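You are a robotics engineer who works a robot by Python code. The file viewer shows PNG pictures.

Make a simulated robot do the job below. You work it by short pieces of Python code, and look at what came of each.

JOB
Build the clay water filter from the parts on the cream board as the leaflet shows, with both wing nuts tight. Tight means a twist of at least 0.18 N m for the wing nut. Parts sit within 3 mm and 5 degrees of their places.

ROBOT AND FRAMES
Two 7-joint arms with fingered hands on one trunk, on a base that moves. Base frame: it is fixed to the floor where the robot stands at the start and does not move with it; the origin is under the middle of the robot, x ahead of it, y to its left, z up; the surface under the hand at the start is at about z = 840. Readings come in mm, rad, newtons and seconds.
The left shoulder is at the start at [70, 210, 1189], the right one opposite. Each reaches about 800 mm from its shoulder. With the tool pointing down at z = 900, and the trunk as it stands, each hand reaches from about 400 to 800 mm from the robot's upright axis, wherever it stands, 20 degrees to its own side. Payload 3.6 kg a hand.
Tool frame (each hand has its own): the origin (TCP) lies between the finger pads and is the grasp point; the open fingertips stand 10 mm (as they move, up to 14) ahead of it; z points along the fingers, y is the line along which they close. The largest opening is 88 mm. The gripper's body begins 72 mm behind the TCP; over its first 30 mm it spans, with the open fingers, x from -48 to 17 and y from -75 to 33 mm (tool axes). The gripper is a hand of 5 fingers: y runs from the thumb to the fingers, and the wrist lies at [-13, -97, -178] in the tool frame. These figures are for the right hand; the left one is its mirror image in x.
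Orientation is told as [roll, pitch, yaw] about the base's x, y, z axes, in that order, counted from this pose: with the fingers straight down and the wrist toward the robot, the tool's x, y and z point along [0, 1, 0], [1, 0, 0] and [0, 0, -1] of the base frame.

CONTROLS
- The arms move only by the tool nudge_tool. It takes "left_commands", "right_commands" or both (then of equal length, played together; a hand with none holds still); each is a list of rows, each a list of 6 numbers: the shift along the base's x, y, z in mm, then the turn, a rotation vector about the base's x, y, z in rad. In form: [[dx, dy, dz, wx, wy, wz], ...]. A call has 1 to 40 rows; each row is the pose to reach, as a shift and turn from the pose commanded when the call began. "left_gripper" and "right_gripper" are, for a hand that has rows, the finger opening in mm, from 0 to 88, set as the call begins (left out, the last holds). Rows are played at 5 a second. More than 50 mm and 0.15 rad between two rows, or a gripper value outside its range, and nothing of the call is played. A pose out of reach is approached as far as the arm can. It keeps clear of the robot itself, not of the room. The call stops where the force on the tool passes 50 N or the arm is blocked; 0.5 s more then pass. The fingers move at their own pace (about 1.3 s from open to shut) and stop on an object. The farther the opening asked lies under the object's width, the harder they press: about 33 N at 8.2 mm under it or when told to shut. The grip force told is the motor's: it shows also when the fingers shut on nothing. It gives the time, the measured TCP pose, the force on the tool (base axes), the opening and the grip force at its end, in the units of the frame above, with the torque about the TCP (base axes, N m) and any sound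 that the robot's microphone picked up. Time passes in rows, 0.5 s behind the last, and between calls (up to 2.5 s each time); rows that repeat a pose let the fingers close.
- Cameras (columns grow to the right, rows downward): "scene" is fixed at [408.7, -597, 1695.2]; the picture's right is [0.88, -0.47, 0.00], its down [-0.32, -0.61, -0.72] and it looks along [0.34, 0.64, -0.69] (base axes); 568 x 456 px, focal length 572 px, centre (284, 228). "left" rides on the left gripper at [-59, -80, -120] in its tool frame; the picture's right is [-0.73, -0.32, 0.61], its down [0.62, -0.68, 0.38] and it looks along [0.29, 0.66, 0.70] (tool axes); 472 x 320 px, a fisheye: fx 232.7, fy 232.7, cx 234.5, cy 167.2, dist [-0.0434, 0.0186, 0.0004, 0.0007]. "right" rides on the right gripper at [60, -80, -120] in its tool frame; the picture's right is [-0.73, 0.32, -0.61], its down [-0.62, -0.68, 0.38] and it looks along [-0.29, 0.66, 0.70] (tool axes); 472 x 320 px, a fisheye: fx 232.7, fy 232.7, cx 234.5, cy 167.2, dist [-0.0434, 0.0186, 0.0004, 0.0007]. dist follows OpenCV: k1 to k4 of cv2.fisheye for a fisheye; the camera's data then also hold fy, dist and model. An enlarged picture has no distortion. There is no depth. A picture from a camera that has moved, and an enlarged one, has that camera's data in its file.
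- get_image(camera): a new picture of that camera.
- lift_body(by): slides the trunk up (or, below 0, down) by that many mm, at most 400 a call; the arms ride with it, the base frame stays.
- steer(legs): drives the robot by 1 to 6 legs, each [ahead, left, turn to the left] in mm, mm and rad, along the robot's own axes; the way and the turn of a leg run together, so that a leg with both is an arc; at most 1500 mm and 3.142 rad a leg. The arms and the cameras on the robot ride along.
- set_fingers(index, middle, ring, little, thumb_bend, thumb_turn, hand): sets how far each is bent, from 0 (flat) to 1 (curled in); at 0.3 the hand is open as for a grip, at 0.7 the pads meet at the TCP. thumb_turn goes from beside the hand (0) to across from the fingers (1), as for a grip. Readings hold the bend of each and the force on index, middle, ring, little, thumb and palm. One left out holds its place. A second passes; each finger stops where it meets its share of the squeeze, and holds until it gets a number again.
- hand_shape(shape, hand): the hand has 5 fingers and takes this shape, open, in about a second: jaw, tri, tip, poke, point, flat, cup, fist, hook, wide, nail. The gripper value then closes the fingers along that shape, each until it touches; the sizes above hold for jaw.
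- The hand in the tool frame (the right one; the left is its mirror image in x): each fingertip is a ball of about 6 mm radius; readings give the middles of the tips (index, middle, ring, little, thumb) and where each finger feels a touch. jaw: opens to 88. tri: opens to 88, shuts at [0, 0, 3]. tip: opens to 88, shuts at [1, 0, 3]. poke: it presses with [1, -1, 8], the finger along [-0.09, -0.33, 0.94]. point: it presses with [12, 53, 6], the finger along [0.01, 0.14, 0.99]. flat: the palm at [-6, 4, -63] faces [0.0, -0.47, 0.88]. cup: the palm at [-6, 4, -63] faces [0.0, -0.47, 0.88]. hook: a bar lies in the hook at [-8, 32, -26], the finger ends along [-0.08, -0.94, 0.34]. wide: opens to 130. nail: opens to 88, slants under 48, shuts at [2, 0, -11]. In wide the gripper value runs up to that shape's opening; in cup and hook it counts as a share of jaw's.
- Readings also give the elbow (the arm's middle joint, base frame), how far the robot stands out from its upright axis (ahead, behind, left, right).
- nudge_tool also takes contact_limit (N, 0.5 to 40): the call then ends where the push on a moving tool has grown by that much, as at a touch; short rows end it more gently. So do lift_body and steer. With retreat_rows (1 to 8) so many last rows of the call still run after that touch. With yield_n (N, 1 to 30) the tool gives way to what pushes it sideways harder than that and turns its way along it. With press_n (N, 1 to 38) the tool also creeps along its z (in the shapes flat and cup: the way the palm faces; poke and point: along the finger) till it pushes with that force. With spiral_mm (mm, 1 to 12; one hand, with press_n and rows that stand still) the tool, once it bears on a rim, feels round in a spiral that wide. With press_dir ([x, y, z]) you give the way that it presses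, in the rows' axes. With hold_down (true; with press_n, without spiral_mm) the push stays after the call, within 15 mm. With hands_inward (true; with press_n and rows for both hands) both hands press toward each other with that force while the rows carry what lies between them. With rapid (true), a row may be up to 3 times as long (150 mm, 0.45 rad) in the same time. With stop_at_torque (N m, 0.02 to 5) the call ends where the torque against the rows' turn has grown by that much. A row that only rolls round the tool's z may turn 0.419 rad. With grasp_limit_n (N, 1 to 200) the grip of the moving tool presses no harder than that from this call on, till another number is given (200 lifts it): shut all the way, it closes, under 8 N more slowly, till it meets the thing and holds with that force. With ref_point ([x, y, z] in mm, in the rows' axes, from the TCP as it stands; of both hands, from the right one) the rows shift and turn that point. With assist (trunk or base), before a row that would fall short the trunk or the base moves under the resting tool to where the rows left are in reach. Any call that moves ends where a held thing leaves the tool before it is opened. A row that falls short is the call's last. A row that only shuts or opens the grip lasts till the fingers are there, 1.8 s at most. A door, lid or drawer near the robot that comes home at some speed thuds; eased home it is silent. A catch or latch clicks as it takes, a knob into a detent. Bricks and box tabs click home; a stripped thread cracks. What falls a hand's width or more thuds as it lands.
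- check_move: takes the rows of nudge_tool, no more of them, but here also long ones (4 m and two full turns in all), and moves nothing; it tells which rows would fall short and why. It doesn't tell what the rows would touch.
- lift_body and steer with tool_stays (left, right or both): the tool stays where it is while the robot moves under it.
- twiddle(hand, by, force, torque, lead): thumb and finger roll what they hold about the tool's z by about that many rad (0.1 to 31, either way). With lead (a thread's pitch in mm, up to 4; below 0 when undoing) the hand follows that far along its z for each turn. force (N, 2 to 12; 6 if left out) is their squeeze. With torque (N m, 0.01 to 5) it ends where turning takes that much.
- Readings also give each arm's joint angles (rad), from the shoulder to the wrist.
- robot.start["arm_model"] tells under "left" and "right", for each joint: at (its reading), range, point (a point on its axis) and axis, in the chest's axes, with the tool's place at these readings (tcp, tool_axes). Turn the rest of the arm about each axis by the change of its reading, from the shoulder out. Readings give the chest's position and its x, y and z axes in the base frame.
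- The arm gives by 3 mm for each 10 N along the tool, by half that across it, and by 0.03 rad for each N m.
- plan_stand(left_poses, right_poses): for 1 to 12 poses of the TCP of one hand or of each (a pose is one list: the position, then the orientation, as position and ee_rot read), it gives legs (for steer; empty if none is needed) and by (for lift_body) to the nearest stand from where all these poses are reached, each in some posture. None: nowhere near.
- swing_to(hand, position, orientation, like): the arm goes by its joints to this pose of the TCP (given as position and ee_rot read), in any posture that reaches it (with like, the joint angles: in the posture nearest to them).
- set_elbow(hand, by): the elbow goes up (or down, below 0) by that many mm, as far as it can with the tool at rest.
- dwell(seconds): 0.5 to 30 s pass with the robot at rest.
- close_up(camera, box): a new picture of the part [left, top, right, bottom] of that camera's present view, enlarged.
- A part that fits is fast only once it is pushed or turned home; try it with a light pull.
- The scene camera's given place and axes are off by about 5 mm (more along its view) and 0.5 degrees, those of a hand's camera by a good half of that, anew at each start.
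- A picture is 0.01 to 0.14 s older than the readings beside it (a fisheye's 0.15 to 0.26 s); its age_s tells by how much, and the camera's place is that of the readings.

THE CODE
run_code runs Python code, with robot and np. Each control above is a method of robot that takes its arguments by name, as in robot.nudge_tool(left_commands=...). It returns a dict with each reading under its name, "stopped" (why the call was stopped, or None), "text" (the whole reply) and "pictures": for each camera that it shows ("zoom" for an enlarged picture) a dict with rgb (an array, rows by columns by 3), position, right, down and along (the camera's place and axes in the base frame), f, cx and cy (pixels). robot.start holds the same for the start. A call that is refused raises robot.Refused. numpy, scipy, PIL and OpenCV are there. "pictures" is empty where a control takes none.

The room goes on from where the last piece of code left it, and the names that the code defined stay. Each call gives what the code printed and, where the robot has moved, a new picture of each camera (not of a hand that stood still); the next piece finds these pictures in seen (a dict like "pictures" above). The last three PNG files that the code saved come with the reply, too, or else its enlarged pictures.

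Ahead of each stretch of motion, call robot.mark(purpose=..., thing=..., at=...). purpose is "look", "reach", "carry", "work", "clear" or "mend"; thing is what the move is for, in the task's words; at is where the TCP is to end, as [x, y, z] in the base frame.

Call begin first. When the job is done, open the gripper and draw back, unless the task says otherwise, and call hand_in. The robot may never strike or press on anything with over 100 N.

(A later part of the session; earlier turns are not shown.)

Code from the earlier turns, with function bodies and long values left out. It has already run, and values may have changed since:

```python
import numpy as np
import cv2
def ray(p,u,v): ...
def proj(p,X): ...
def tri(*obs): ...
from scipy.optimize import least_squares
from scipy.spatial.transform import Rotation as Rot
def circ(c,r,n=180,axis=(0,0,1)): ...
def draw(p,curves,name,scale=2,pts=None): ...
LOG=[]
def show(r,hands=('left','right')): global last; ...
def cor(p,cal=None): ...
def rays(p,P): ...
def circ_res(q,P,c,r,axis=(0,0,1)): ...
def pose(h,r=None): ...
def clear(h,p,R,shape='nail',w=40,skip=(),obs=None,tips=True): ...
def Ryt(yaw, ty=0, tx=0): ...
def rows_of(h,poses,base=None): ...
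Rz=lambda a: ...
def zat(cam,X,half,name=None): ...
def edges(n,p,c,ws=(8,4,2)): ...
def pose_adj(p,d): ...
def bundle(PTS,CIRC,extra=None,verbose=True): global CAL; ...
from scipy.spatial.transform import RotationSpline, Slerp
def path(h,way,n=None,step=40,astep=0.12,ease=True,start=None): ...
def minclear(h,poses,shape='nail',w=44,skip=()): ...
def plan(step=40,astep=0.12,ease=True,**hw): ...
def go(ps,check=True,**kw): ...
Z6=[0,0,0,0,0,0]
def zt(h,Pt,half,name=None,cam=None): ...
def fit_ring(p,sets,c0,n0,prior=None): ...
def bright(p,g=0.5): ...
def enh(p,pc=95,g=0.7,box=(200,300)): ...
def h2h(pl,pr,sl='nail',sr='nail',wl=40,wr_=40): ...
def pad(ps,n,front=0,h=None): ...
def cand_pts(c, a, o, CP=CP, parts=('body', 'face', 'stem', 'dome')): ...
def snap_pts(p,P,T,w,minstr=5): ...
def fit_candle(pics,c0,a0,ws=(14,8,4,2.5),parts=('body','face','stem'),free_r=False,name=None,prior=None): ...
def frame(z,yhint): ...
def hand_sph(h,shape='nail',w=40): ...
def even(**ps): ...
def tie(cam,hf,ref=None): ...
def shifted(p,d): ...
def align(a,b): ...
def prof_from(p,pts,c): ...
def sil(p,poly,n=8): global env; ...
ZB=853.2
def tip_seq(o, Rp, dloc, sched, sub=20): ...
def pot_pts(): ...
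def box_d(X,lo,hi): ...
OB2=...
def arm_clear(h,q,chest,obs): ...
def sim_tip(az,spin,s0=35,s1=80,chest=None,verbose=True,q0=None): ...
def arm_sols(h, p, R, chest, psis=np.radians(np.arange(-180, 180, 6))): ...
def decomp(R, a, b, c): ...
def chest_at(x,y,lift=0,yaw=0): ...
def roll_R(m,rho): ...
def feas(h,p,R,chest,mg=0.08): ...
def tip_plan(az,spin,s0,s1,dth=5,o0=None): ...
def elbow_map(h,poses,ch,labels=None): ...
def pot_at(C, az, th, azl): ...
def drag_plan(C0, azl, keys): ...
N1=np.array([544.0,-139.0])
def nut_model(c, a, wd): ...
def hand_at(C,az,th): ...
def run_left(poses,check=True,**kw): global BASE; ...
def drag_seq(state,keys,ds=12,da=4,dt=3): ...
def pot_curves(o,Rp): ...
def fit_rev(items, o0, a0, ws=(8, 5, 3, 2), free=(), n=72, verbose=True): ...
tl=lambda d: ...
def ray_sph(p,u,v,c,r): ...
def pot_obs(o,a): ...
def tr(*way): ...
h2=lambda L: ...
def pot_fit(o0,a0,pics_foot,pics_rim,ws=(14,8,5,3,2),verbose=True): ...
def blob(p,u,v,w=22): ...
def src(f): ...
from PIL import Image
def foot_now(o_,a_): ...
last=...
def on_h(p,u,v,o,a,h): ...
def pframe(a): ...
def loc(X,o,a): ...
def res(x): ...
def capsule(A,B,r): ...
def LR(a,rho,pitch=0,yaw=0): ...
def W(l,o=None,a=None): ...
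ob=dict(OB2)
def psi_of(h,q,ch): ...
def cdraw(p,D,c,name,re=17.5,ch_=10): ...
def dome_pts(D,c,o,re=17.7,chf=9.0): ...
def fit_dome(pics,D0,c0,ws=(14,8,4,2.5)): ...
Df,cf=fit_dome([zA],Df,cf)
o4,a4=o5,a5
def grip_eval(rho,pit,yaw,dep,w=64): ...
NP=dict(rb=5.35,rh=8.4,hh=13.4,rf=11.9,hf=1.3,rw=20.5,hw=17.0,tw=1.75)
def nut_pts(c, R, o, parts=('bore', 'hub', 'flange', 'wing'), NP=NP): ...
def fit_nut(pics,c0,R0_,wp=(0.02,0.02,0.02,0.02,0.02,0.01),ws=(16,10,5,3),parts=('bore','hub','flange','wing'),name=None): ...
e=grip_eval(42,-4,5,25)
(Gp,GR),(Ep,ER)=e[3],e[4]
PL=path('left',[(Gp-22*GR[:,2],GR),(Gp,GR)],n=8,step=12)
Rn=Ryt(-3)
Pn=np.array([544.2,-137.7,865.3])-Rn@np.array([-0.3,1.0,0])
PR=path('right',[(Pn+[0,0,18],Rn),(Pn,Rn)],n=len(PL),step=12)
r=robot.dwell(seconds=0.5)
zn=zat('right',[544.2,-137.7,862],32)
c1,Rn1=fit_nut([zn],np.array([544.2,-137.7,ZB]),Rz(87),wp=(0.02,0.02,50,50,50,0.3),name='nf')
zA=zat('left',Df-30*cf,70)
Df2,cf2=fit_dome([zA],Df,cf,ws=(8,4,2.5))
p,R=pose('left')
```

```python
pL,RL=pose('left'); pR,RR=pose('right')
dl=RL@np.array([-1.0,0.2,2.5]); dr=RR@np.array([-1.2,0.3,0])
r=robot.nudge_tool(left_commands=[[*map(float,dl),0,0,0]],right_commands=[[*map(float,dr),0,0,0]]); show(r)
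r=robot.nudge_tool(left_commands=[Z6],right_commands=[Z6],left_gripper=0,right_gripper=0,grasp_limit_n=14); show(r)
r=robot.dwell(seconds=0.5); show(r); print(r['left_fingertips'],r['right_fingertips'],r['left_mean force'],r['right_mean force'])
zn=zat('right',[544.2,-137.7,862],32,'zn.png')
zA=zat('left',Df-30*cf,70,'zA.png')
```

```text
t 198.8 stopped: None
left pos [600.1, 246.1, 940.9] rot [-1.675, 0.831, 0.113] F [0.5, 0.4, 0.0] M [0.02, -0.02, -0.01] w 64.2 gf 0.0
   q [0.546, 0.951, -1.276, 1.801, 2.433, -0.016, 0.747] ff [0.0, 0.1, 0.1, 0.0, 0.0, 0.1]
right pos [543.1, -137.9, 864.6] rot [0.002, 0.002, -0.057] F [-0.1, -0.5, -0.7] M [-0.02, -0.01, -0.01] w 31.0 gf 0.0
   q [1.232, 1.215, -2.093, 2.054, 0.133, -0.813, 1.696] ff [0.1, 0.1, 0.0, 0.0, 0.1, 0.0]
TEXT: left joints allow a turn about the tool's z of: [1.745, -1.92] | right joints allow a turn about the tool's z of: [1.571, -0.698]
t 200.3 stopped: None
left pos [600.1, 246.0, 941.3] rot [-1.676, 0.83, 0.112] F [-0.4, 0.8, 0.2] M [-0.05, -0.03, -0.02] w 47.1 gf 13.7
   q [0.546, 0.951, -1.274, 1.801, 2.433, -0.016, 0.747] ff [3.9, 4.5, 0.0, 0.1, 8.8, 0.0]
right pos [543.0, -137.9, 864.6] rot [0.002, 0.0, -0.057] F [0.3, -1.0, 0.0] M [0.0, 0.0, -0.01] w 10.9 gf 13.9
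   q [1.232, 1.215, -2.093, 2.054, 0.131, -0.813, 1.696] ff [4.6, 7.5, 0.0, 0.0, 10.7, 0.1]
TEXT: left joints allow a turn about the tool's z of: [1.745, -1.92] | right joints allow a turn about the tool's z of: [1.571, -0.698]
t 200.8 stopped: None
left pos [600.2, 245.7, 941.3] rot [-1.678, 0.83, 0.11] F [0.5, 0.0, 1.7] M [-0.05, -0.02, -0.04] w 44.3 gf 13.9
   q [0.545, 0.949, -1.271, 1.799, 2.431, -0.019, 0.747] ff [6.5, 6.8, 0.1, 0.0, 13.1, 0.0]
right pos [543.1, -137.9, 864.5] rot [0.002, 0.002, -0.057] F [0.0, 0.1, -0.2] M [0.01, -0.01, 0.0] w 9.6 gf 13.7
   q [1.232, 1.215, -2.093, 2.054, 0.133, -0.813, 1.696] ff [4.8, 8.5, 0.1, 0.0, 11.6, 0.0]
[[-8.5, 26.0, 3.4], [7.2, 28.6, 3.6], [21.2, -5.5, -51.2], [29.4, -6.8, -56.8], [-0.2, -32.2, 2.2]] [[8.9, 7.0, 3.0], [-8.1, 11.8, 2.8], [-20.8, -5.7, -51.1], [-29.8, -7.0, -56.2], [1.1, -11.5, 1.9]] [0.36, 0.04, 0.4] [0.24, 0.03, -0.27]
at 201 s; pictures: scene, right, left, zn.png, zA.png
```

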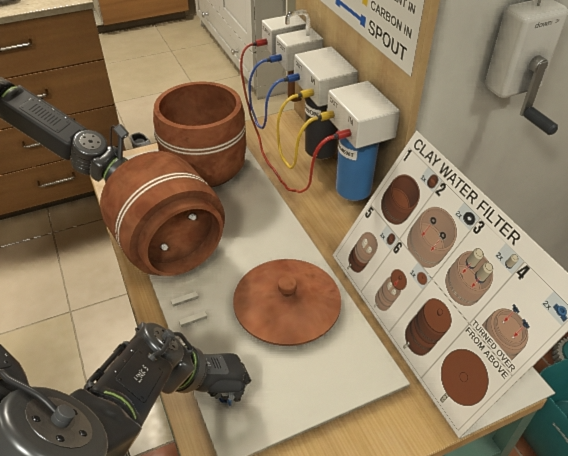

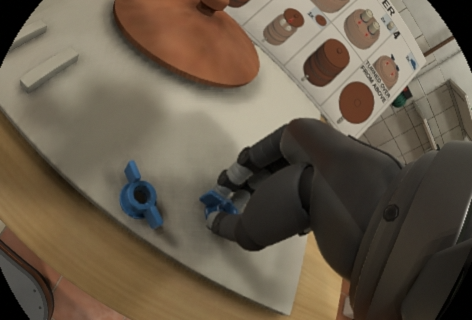

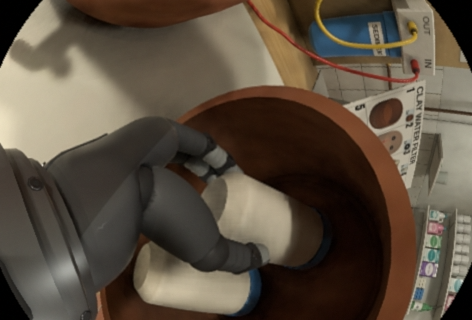

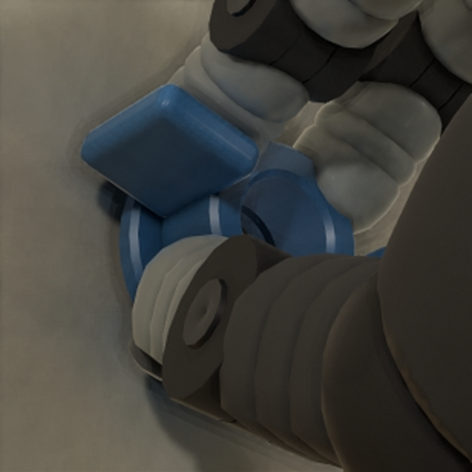

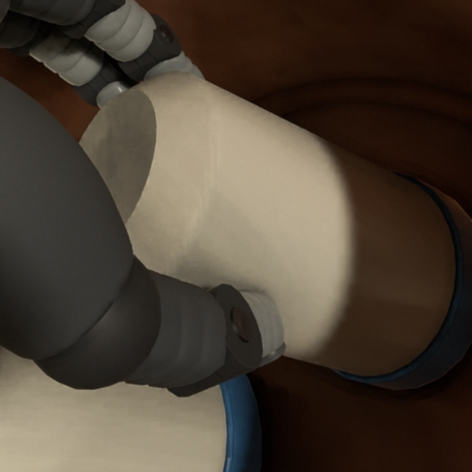

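```python
def pot_now(o_,a_,rim=True,show_=False):
    zf=zat('scene',o_+10*a_,75); pr_=[]
    if rim: zr=zat('left',o_+150*a_+[15,0,20],125); pr_=[zr]
    o,a=pot_fit(o_,a_,[zf],pr_,ws=(10,6,4,3,2))
    if show_:
        draw(cor(zf),[circ(o,72.4,90,a),circ(o,78.7,90,a),circ(o+20.7*a,96.5,90,a)],'zf.png',2)
        if rim: draw(cor(zr),[circ(o+159.5*a,86.4,90,a),circ(o+159.5*a,95.4,90,a)],'zr.png',2)
    return o,a
o5,a5=pot_now(o4,a4,show_=True); print(o5,a5.round(4))
zA=zat('left',Df-45*cf,70); Df2,cf2=fit_dome([zA],Df2,cf2,ws=(10,6,4,2.5)); print(Df2,cf2.round(3)); cdraw(zA,Df2,cf2,'zA.png',17.7,9)
print(loc(Df2,o5,a5),loc(Df2-109*cf2,o5,a5),loc(Df2-125*cf2,o5,a5))
p,R=pose('left'); CD_t=R.T@(Df2-p); CA_t=R.T@cf2; print(CD_t,CA_t)
```

```text
rh [[72.4, 0.0], [78.7, 0.0], [96.5, 20.7], [86.4, 159.5], [95.4, 159.5]] [(0, 62, 0.47), (1, 63, 0.3), (2, 51, 0.35), (3, 23, 0.08), (4, 21, 0.1)]
[586.57 128.06 947.21] [-0.11  0.99  0.  ]
dome fit inliers 61 of 62
[594.17 268.38 931.1 ] [-0.18  0.92 -0.34]
[ 22.39 -16.43 138.69] [30.79 21.46 36.83] [32.02 27.02 21.88]
[  6.93   5.16 -24.09] [ 0.19  0.21 -0.96]
at 201 s; pictures: zf.png, zr.png, zA.png
```

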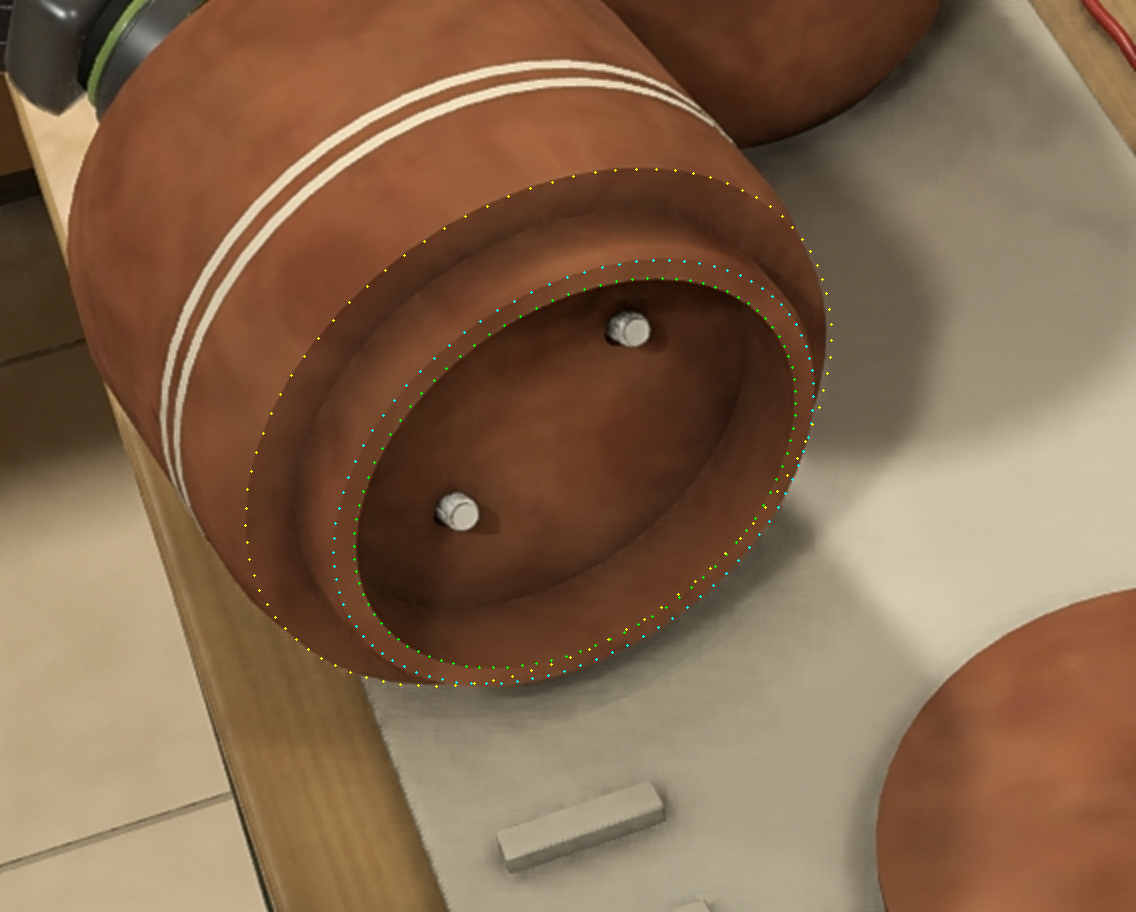

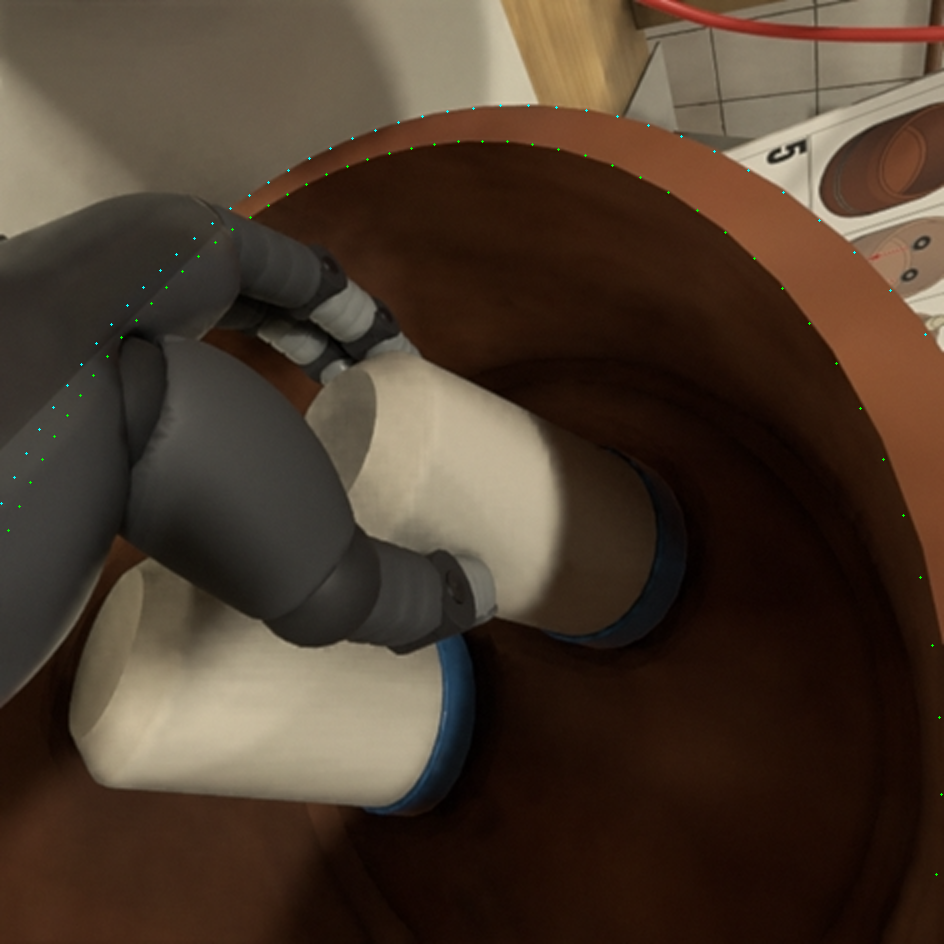

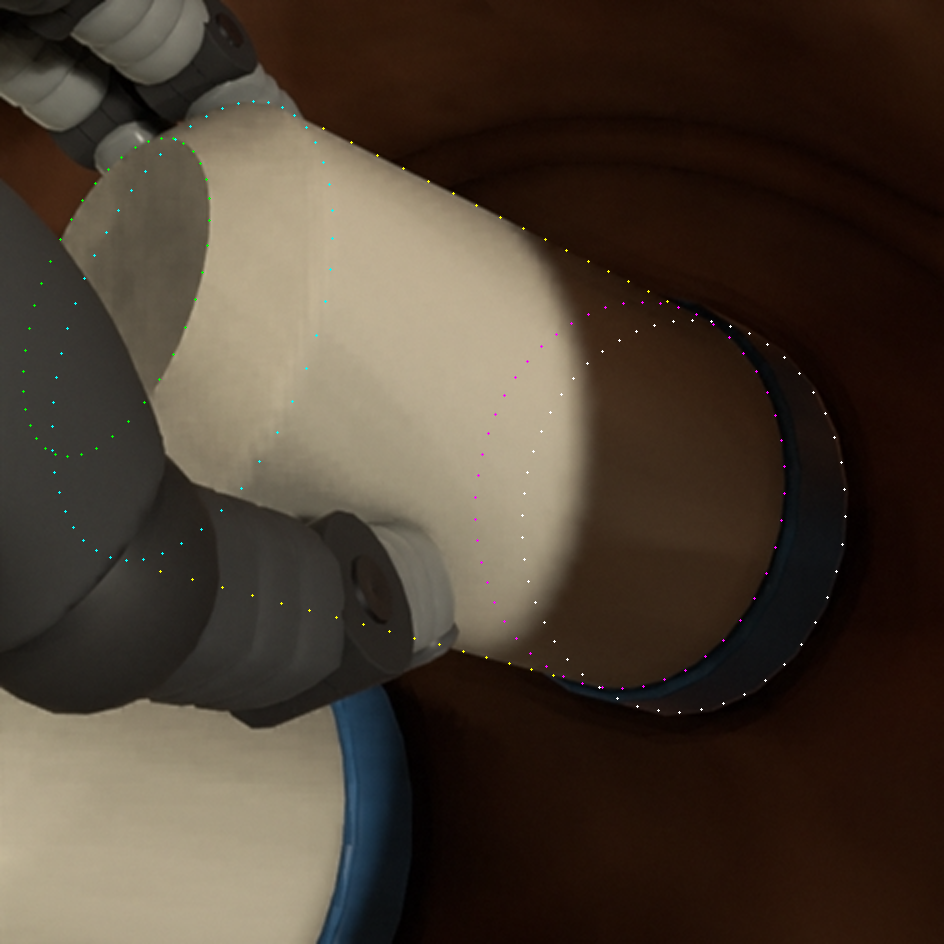

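```python
o4,a4=o5,a5; ex,ez=pframe(a4)
def straighten(D,c,o,a,hole,n=10,hend=44.5):
    p,R=pose('left'); Dt=R.T@(D-p); rv=Rot.from_matrix(align(c,a)).as_rotvec(); th0=np.linalg.norm(rv)
    cap=D-95*c; h0=(cap-o)@a; s0=(h0-35)/(c@a); P0=cap-s0*c; P1=W([*hole,35],o,a); out=[]
    for t in np.r_[np.linspace(0,1,n)[1:]*0.97,1]:
        Rt=Rot.from_rotvec(rv*t).as_matrix(); ct=Rt@c; th=th0*(1-t)
        h=hend+(h0-hend)*np.sin(th)/np.sin(th0)
        cap_t=P0+(P1-P0)*t+(h-35)/(ct@a)*ct; out.append((cap_t+95*ct-Rt@R@Dt,Rt@R))
    return out
PL=straighten(Df2,cf2,o4,a4,[31.0,21.3],n=12)
ob['pot']=pot_obs(o4,a4); ob.pop('far',None)
for p,R in PL[::3]+[PL[-1]]:
    c=clear('left',p,R,'tri',50,obs=ob); print(loc(p,o4,a4).round(1),{k:v for k,v in c.items() if v[0]<15})
St=W([31.0,21.3,13.3])
pR,RR=pose('right'); Rs0=roll_R(a4,108); sl=Slerp([0,1],Rot.from_matrix([RR,Rs0]))
way=[(pR+[0,0,25],RR),(pR+[8,25,75],sl(0.15).as_matrix()),(St-120*a4+[-12,0,8],sl(0.75).as_matrix()),(St-50*a4,Rs0)]
PR=path('right',way,step=30,astep=0.13); print(len(PR))
ob2=dict(OB2); ob2['pot']=pot_obs(o4,a4)
print([min(v[0] for v in clear('right',p,R,'tri',14,obs=ob2).values()) for p,R in PR])
ext=[(St-12*a4,Rs0)]+[(St-12*a4,roll_R(a4,r_)) for r_ in range(98,-45,-10)]
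c=robot.check_move(right_commands=rows_of('right',PR+ext)); print(len(PR),c['text'])
```

```text
[ 26.6  -3.5 115.8] {'pot': (11.0, 42), 'near': (11.1, 54)}
[ 28.4   4.4 116.1] {'pot': (12.9, 42)}
[ 30.2  12.1 115.7] {'pot': (12.8, 42)}
[ 31.9  19.6 114.7] {'pot': (10.7, 42)}
[ 32.7  22.8 114. ] {'pot': (9.2, 42)}
16
[16.5, 43.2, 66.6, 78.5, 85.8, 92.3, 90.5, 89.3, 86.2, 80.6, 68.4, 60.6, 56.2, 45.8, 27.3, 17.9]
16 every row is in reach
right fingertips at the last pose, as now bent (base frame): [[619.0, 136.0, 959.0], [604.0, 134.0, 966.0], [612.0, 81.0, 988.0], [606.0, 75.0, 994.0], [626.0, 136.0, 977.0]]
at 201 s; pictures: scene
```

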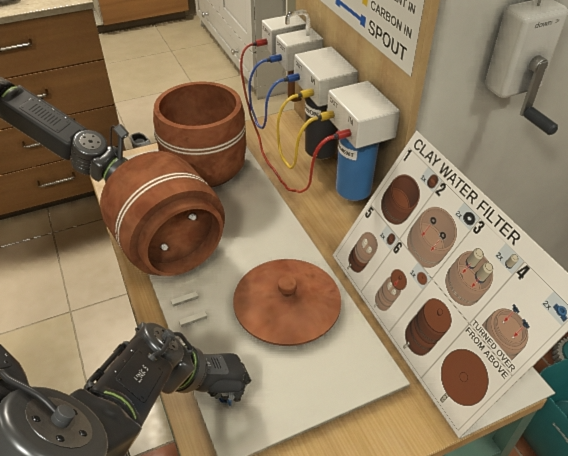

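```python
PL=straighten(Df2,cf2,o4,a4,[31.0,21.3],n=16)
robot.mark(purpose='carry',thing='wing nut to the far candle stem; candle held straight',at=[float(v) for v in PR[-1][0].round()])
r=go({'left':PL,'right':PR})
print(PL[-1][0],PR[-1][0],r['left_fingertips'],r['right_fingertips'],r['right_elbow'])
zs=zat('scene',o4+25*a4,60,'zs.png')
zn=zt('right',[0,0,20],60,'zn.png')
zA=zat('left',W([31,21,90]),70,'zA.png')
```

```text
t 204.5 stopped: None
left pos [606.2, 246.3, 970.0] rot [-1.165, 0.777, 0.401] F [-1.0, 0.6, -0.6] M [-0.08, -0.03, -0.05] w 44.0 gf 13.7
   q [1.656, 0.82, -2.429, 1.991, 2.803, 0.293, 0.799] ff [5.8, 7.0, 0.0, 0.0, 13.2, 0.0]
right pos [621.7, 95.2, 969.0] rot [1.575, -0.316, 0.098] F [0.8, 0.0, -1.0] M [0.01, 0.01, 0.01] w 8.1 gf 13.9
   q [0.613, 0.717, -1.307, 1.349, 0.443, 0.785, 1.744] ff [3.7, 9.8, 0.0, 0.1, 11.1, 0.0]
TEXT: left joints allow a turn about the tool's z of: [2.443, -0.175] | right joints allow a turn about the tool's z of: [1.396, -0.698]
[607.   244.83 970.28] [621.29  94.8  968.42] [[-8.5, 26.0, 3.4], [7.2, 28.6, 3.6], [21.3, -4.3, -54.6], [31.4, -4.5, -58.1], [-0.2, -32.2, 2.2]] [[7.2, 5.4, 1.9], [-6.8, 11.5, 2.7], [-22.5, -5.1, -55.0], [-31.0, -4.5, -58.9], [-0.2, -11.5, 1.5]] [346.8, -232.9, 1086.4]
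at 205 s; pictures: scene, right, left, zs.png, zn.png, zA.png
```

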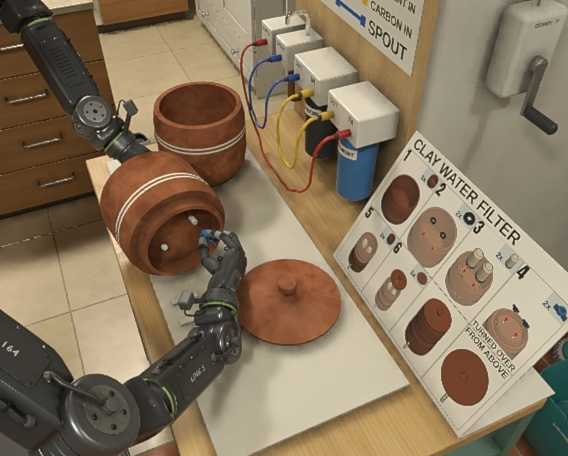

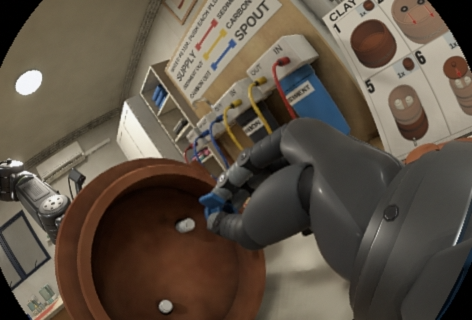

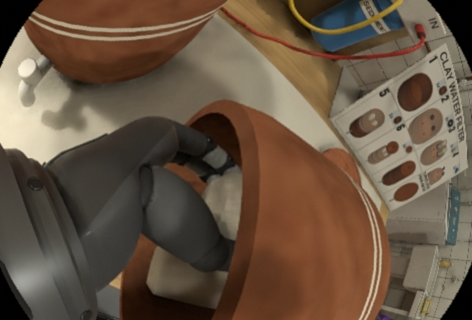

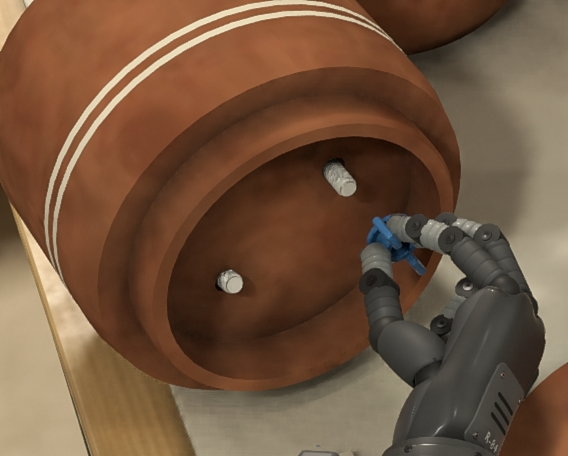

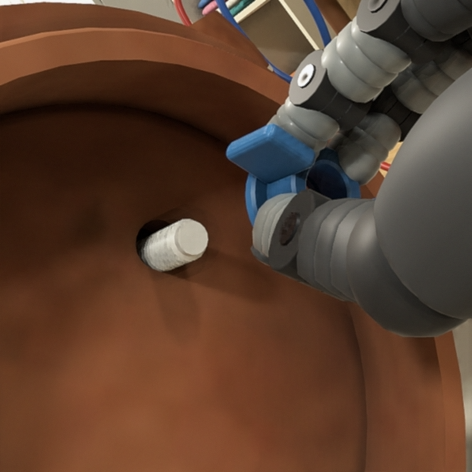

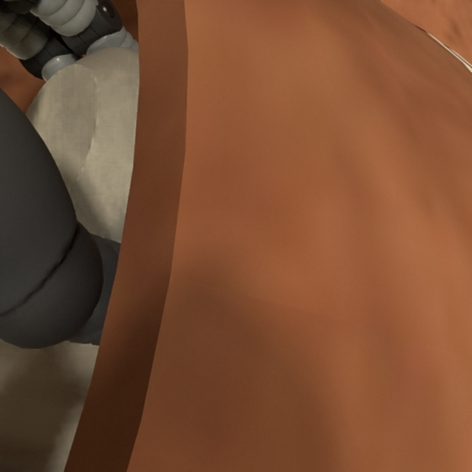

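```python
Sm=W([31,21,22])
zs1=zat('scene',Sm,20); zs2=zat('right',Sm,45)
pR,RR=pose('right'); Nm=pR+3*RR[:,2]
zn1=zat('scene',Nm,20); zn2=zat('right',Nm,40)
def side(ps,name,sc=1.6):
    ims=[np.array(Image.fromarray(np.asarray(p['rgb'] if isinstance(p,dict) else p)).resize((int(np.asarray(p['rgb'] if isinstance(p,dict) else p).shape[1]*sc),int(np.asarray(p['rgb'] if isinstance(p,dict) else p).shape[0]*sc)),Image.LANCZOS)) for p in ps]
    H=max(i.shape[0] for i in ims); Image.fromarray(np.concatenate([np.pad(i,((0,H-i.shape[0]),(0,0),(0,0))) for i in ims],1)).save(name)
side([zs1,zs2],'st.png',1.5); side([zn1,zn2],'nt.png',1.5)
print(zs1['f'],zs2['f'],zs1['rgb'].shape,zs2['rgb'].shape)
```

```text
6497.3 1020.4 (456, 568, 3) (472, 472, 3)
at 205 s; pictures: st.png, nt.png
```

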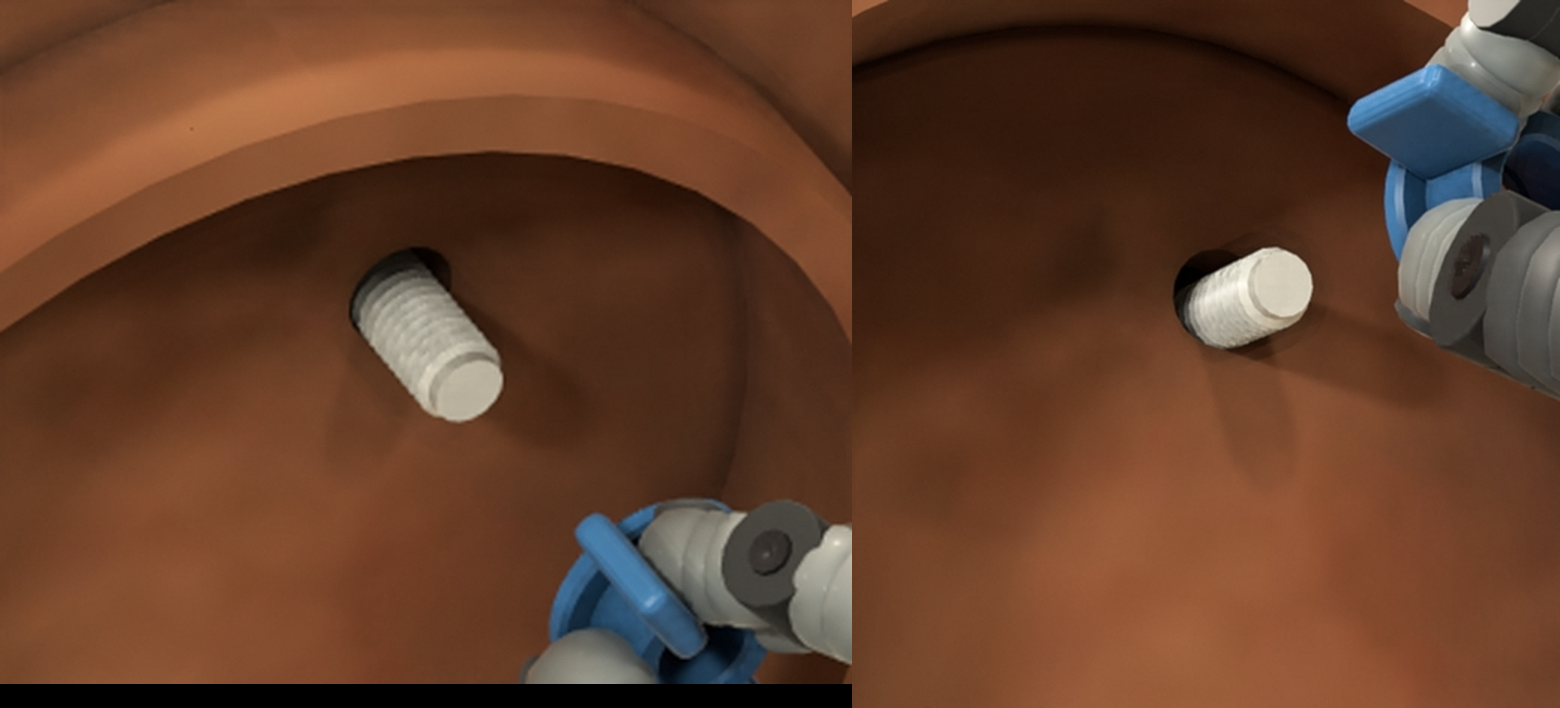

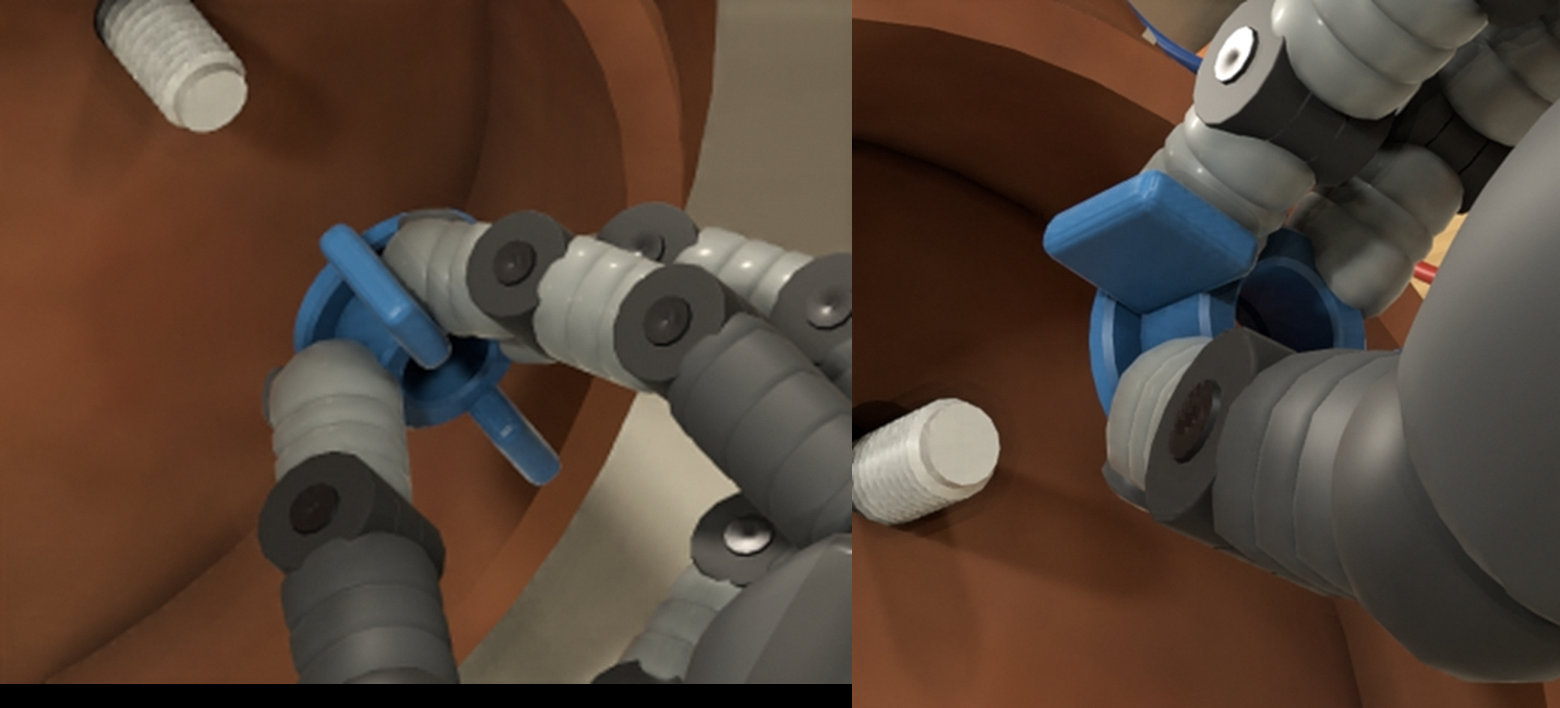

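```python
def stem_pts(t,c,o,L=14):
    v=o-t; vp=v-(v@c)*c; D=np.linalg.norm(vp); e1=vp/D; e2=np.cross(c,e1); P=[];T=[]
    for sg in (1,-1):
        for s in np.linspace(2,L,12): P.append(t+s*c+sg*4.8*e2);T.append(c)
    for th in np.linspace(0,2*np.pi,24,endpoint=False):
        u=np.cos(th)*e1+np.sin(th)*e2
        if np.cos(th)<-0.2: P.append(t+4.3*u);T.append(np.cross(c,u))
    return np.array(P),np.array(T)
def fit_axis(pics,D0,c0,ptsf,ws=(12,8,4,2.5),wa=0.02,name=None,wp=0.02):
    e1=np.cross(c0,[0.3,0.5,0.8]);e1/=np.linalg.norm(e1);e2=np.cross(c0,e1)
    af=lambda x:(c0+x[3]/100*e1+x[4]/100*e2)/np.linalg.norm(c0+x[3]/100*e1+x[4]/100*e2)
    def Bf(x):
        a=af(x); e1_=np.cross(a,e2);e1_/=np.linalg.norm(e1_); return np.stack([e1_,np.cross(a,e1_),a],1)
    x=np.r_[D0,0,0]; Q=[cor(p) for p in pics]
    for w in ws:
        obs=[]
        for p,q in zip(pics,Q):
            P,T=ptsf(x[:3],af(x),q['position']); idx,uv=snap_pts(p,P,T,w); B=Bf(x)
            obs.append((q,((P-x[:3])@B)[idx],(T@B)[idx],rays(q,uv)[1]))
        def res(y):
            B=Bf(y); out=[]
            for q,Pl,Tl,d in obs:
                X=y[:3]+Pl@B.T; nn=np.cross(Tl@B.T,d); nn/=np.linalg.norm(nn,axis=1)[:,None]; out.append(((X-q['position'])*nn).sum(1))
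            return np.concatenate(out+[(y[:3]-D0)*wp,y[3:]*wa])
        s=least_squares(res,x,loss='cauchy',f_scale=0.4 if w>4 else 0.25); x=s.x
    print('fit inliers',int((np.abs(s.fun)<0.3).sum()),'of',len(s.fun))
    if name:
        ims=[]
        for q in Q: draw(q,[ptsf(x[:3],af(x),q['position'])[0]],'_t.png',1); ims.append(np.array(Image.open('_t.png')))
        side(ims,name,1.5)
    return x[:3],af(x)
px=lambda u,v,s=1.5:((u+.5)/s-.5,(v+.5)/s-.5)
Tip,e_=tri((cor(zs1),*px(470,390)),(cor(zs2),*px(1281-852,283))); print('tip',Tip,e_,loc(Tip,o4,a4))
Hc,e_=tri((cor(zs1),*px(400,292)),(cor(zs2),*px(1221-852,300))); print('hole',Hc,e_,loc(Hc,o4,a4))
Tip2,sa=fit_axis([zs1,zs2],Tip,a4,stem_pts,name='st.png'); print(Tip2,sa.round(3),a4.round(3))
pts={'Aot':((400,325),(1152,183)),'Aob':((335,235),(1053,238)),'Ait':((438,356),(1250,245)),'bore':((447,372),(1287,308))}
NX={}
for k,(a_,b_) in pts.items():
    X,e_=tri((cor(zn1),*px(*a_)),(cor(zn2),*px(b_[0]-852,b_[1]))); NX[k]=X; print(k,RR.T@(X-pR),e_)
```

```text
tip [616.05 141.75 969.6 ] [0.6, 0.6] [30.76 22.37 10.55]
hole [614.92 158.41 970.59] [0.88, 0.88] [31.39 23.32 27.23]
fit inliers 65 of 65
[615.33 142.24 969.72] [-0.13  0.99  0.02] [-0.11  0.99  0.  ]
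Aot [15.56 -0.59 -7.65] [1.16, 1.16]
Aob [15.25 -0.12  7.94] [1.04, 1.04]
Ait [ 5.59  1.22 -5.97] [1.59, 1.59]
bore [-1.44  1.23 -2.33] [1.48, 1.48]
at 205 s; pictures: _t.png, st.png
```

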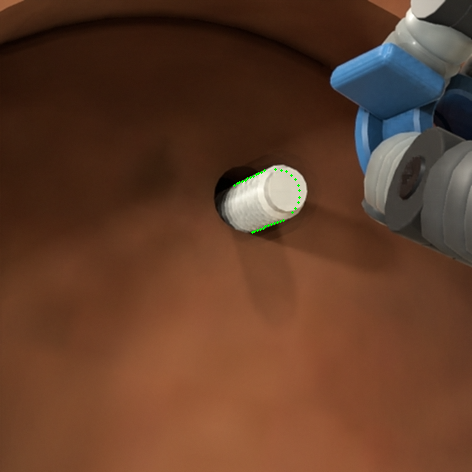

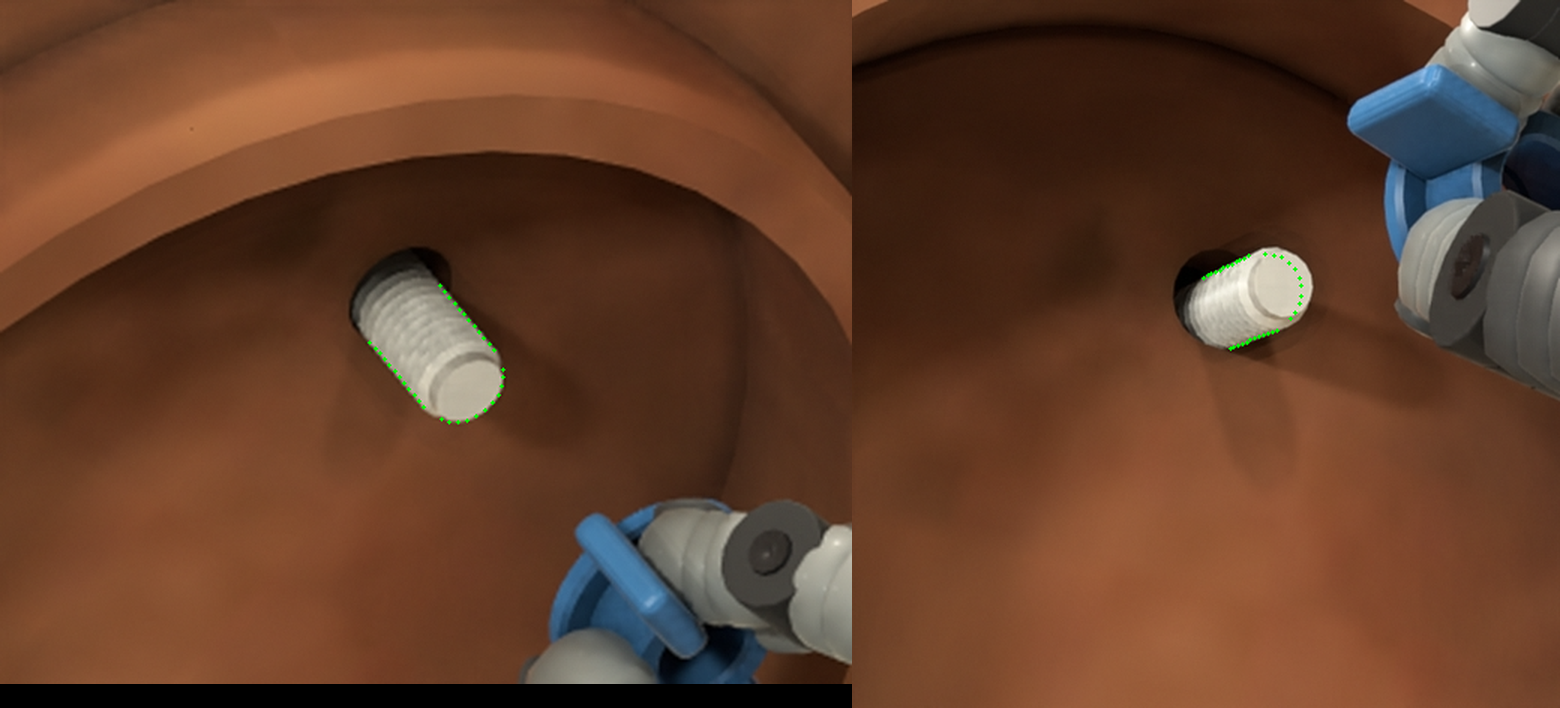

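```python
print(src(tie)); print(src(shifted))
def tie2(obs):
    # shift of the scene camera across the epipolar plane, from matched points
    ds=[]
    for (p1,u1,v1),(p2,u2,v2) in obs:
        o1,d1=ray(cor(p1),u1,v1);o2,d2=ray(cor(p2),u2,v2); n=np.cross(d1,d2);n/=np.linalg.norm(n); ds.append(n*((o2-o1)@n))
    print(np.round(ds,1)); return np.mean(ds,0)
dS=tie2([((zn1,*px(*a_)),(zn2,*px(b_[0]-852,b_[1]))) for a_,b_ in [pts['Aot'],pts['Aob'],((212,102),(1281-852+0,0))][:2]]+[((zn1,*px(212,102)),(zn2,*px(960-852,442)))])
def sh(p,d):
    q=dict(p); q['position']=list(np.array(p['position'])+d); return q
zn1s=sh(zn1,dS)
NP.update(rw=18.0,hw=18.5,w0=3.0,ri=6.5,rf=11.3)
def nut_wire(c,R):
    wd,t,a=R.T; cs=[circ(c+13.4*a,8.6,50,a),circ(c+13.4*a,5.5,30,a),np.r_[circ(c+2.2*a,NP['rf'],50,a),circ(c+0.2*a,NP['rf'],50,a)]]; w=[]
    for sg in (1,-1):
        for (r0,h0),(r1,h1) in [((NP['ri'],NP['hw']),(NP['rw'],NP['hw'])),((NP['rw'],NP['hw']),(NP['rw'],NP['w0'])),((NP['rw'],NP['w0']),(9,NP['w0']))]:
            w+=[c+sg*wd*(r0+(r1-r0)*s)+a*(h0+(h1-h0)*s) for s in np.linspace(0,1,10)]
    return cs+[np.array(w)]
def over(pics,curves,name,sc=2):
    ims=[]
    for p in pics: draw(cor(p),curves,'_t.png',sc); ims.append(np.array(Image.open('_t.png')))
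    import os; os.remove('_t.png'); side(ims,name,1)
for k,(a_,b_) in pts.items():
    X,e_=tri((cor(zn1s),*px(*a_)),(cor(zn2),*px(b_[0]-852,b_[1]))); print(k,RR.T@(X-pR),e_)
Rnt=Rot.from_euler('z',-6,degrees=True).as_matrix()@np.diag([1,-1,-1.])
cnt=np.array([-1.5,1.0,11.0])
over([zn1s,zn2],nut_wire(pR+RR@cnt,RR@Rnt),'nt.png')
```

```text
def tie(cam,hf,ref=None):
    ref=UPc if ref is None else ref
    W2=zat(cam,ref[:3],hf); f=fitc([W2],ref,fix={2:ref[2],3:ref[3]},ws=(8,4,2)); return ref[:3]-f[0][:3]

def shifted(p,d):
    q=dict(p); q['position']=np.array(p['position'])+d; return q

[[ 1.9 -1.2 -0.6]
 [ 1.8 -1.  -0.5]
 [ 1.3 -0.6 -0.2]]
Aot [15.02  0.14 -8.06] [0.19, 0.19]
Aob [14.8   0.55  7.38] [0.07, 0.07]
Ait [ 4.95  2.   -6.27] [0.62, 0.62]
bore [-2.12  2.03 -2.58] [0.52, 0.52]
at 205 s; pictures: none, as the robot has not moved
```

View nt.png

```text
The path nt.png is not an absolute path, it should start with `/`. Maybe you meant /nt.png?
```

```python
import os
print(os.getcwd())
def over(pics,curves,name,sc=2):
    ims=[]
    for p in pics:
        im=cv2.resize(np.asarray(p['rgb']).astype(np.uint8),None,fx=sc,fy=sc,interpolation=cv2.INTER_CUBIC); q=cor(p)
        cols=[(0,255,0),(0,255,255),(255,255,0),(255,0,255),(255,255,255),(255,80,80)]
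        for i,c in enumerate(curves):
            for u,v in proj(q,c):
                if abs(u)<5000 and abs(v)<5000: cv2.circle(im,(int(round((u+.5)*sc-.5)),int(round((v+.5)*sc-.5))),1,cols[i%6],-1)
        ims.append(im)
    side(ims,name,1)
def crop(p,X,h):
    u,v=proj(cor(p),X)[0]; a=np.asarray(p['rgb']); u0=int(np.clip(u-h,0,a.shape[1]-2*h)); v0=int(np.clip(v-h,0,a.shape[0]-2*h))
    q=dict(p); q.pop('_g',None); q['rgb']=a[v0:v0+2*h,u0:u0+2*h]; q['cx']=p['cx']-u0; q['cy']=p['cy']-v0; return q
cnt=np.array([-2.0,1.8,10.8])
over([crop(zn1s,Nm,130),crop(zn2,Nm,130)],nut_wire(pR+RR@cnt,RR@Rnt),'nt2.png',3)
```

```text
/workdir/runs/start0
at 205 s; pictures: nt2.png
```

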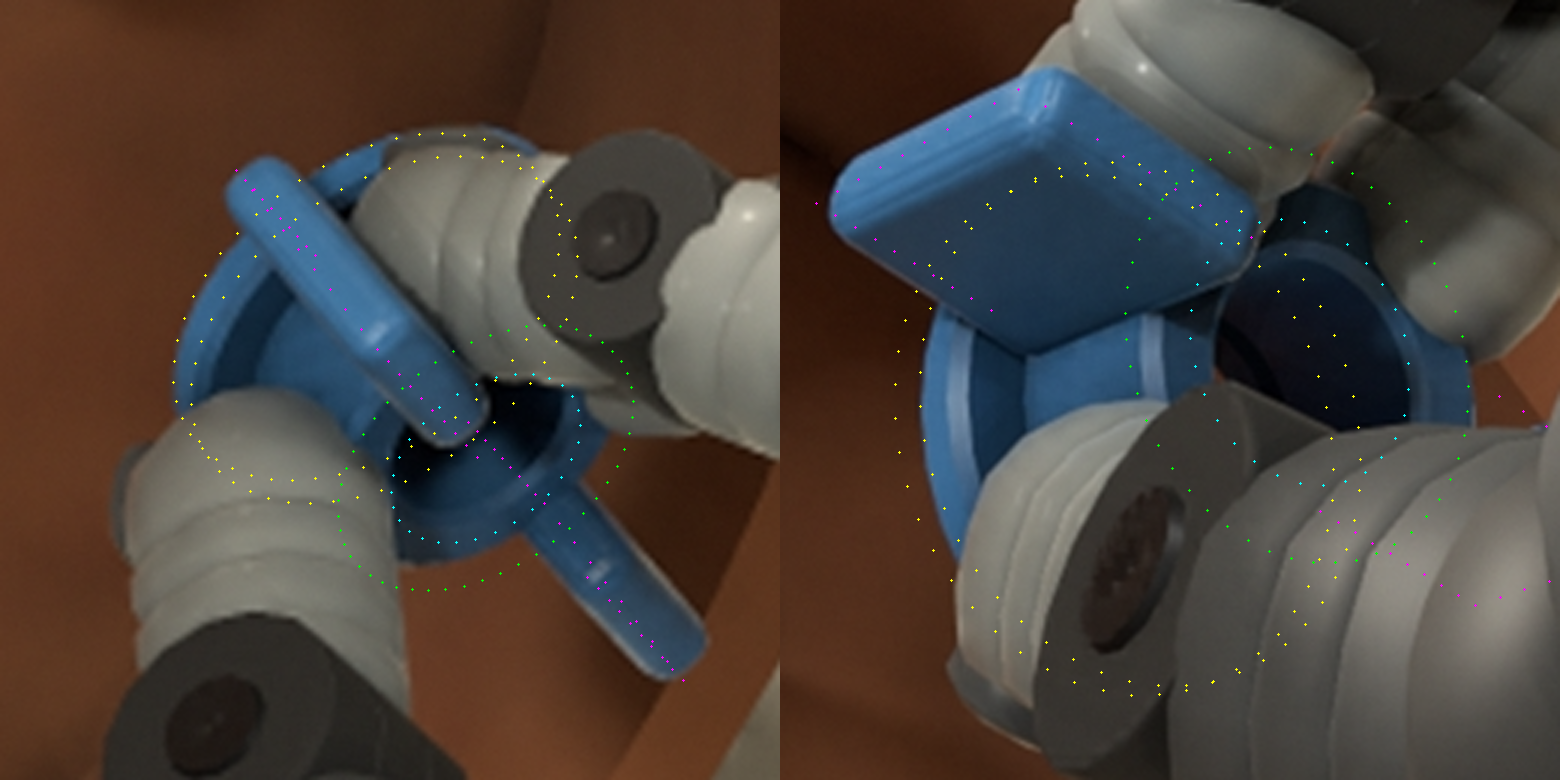

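```python
cA=crop(zn1s,Nm,130); cB=crop(zn2,Nm,130)
P3=lambda L,off=0:(np.array(L,float)-[off,0]+.5)/3-.5
obsn=[(cA,P3([(175,400),(180,360),(200,300),(225,250),(340,160),(380,140),(450,126),(500,130)]),'f0'),
      (cA,P3([(400,565),(450,562),(500,545),(590,460),(606,425)]),'h'),
      (cA,P3([(395,490),(420,515),(470,515),(520,490),(555,440),(562,410)]),'b'),
      (cB,P3([(935,330),(922,400),(928,480),(945,540)],780),'f0'),
      (cB,P3([(1150,330),(1152,390),(1470,370),(1475,410)],780),'h'),
      (cB,P3([(1216,350),(1228,295),(1290,258),(1350,278),(1395,340),(1410,400)],780),'b')]
def res(x):
    c=pR+RR@x[:3]; a=RR@np.array([x[3]/100,x[4]/100,-1]); a/=np.linalg.norm(a); out=[]
    G={'f0':(x[5],0.3),'h':(x[6],x[8]-0.3),'b':(x[7],x[8]-0.2)}
    for p,P,k in obsn:
        q=cor(p)
        if p is cA: q=shifted(q,x[9]*dS/np.linalg.norm(dS))
        out.append(circ_res(q,P,c+G[k][1]*a,G[k][0],a))
    return np.concatenate(out+[[(x[3]-1.4)*0.05,(x[4]+2.6)*0.05,(x[5]-11.2)*0.3,(x[8]-13)*0.3,x[9]*0.3]])
s=least_squares(res,[-2,1.8,10.8,0,0,11.3,7.8,5,13,0],loss='soft_l1',f_scale=0.2); print(s.x.round(2),np.abs(s.fun).max())
cnt=s.x[:3]; ant=np.array([s.x[3]/100,s.x[4]/100,-1]); ant/=np.linalg.norm(ant)
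c=pR+RR@cnt; a=RR@ant
over([cA,cB],[circ(c+0.3*a,s.x[5],60,a),circ(c+(s.x[8]-.3)*a,s.x[6],50,a),circ(c+(s.x[8]-.2)*a,s.x[7],40,a)],'nt2.png',3)
Tip,e_=tri((cor(sh(zs1,dS)),*px(470,390)),(cor(zs2),*px(1281-852,283))); print('tip',Tip,e_,RR.T@(Tip-pR))
```

```text
[-3.96  2.72 11.56 -1.12 -0.79 11.76  8.22  5.01 12.11  0.76] 0.3446355010925258
tip [616.77 140.99 969.51] [0.37, 0.37] [ 0.42 -0.25 46.05]
at 205 s; pictures: nt2.png
```

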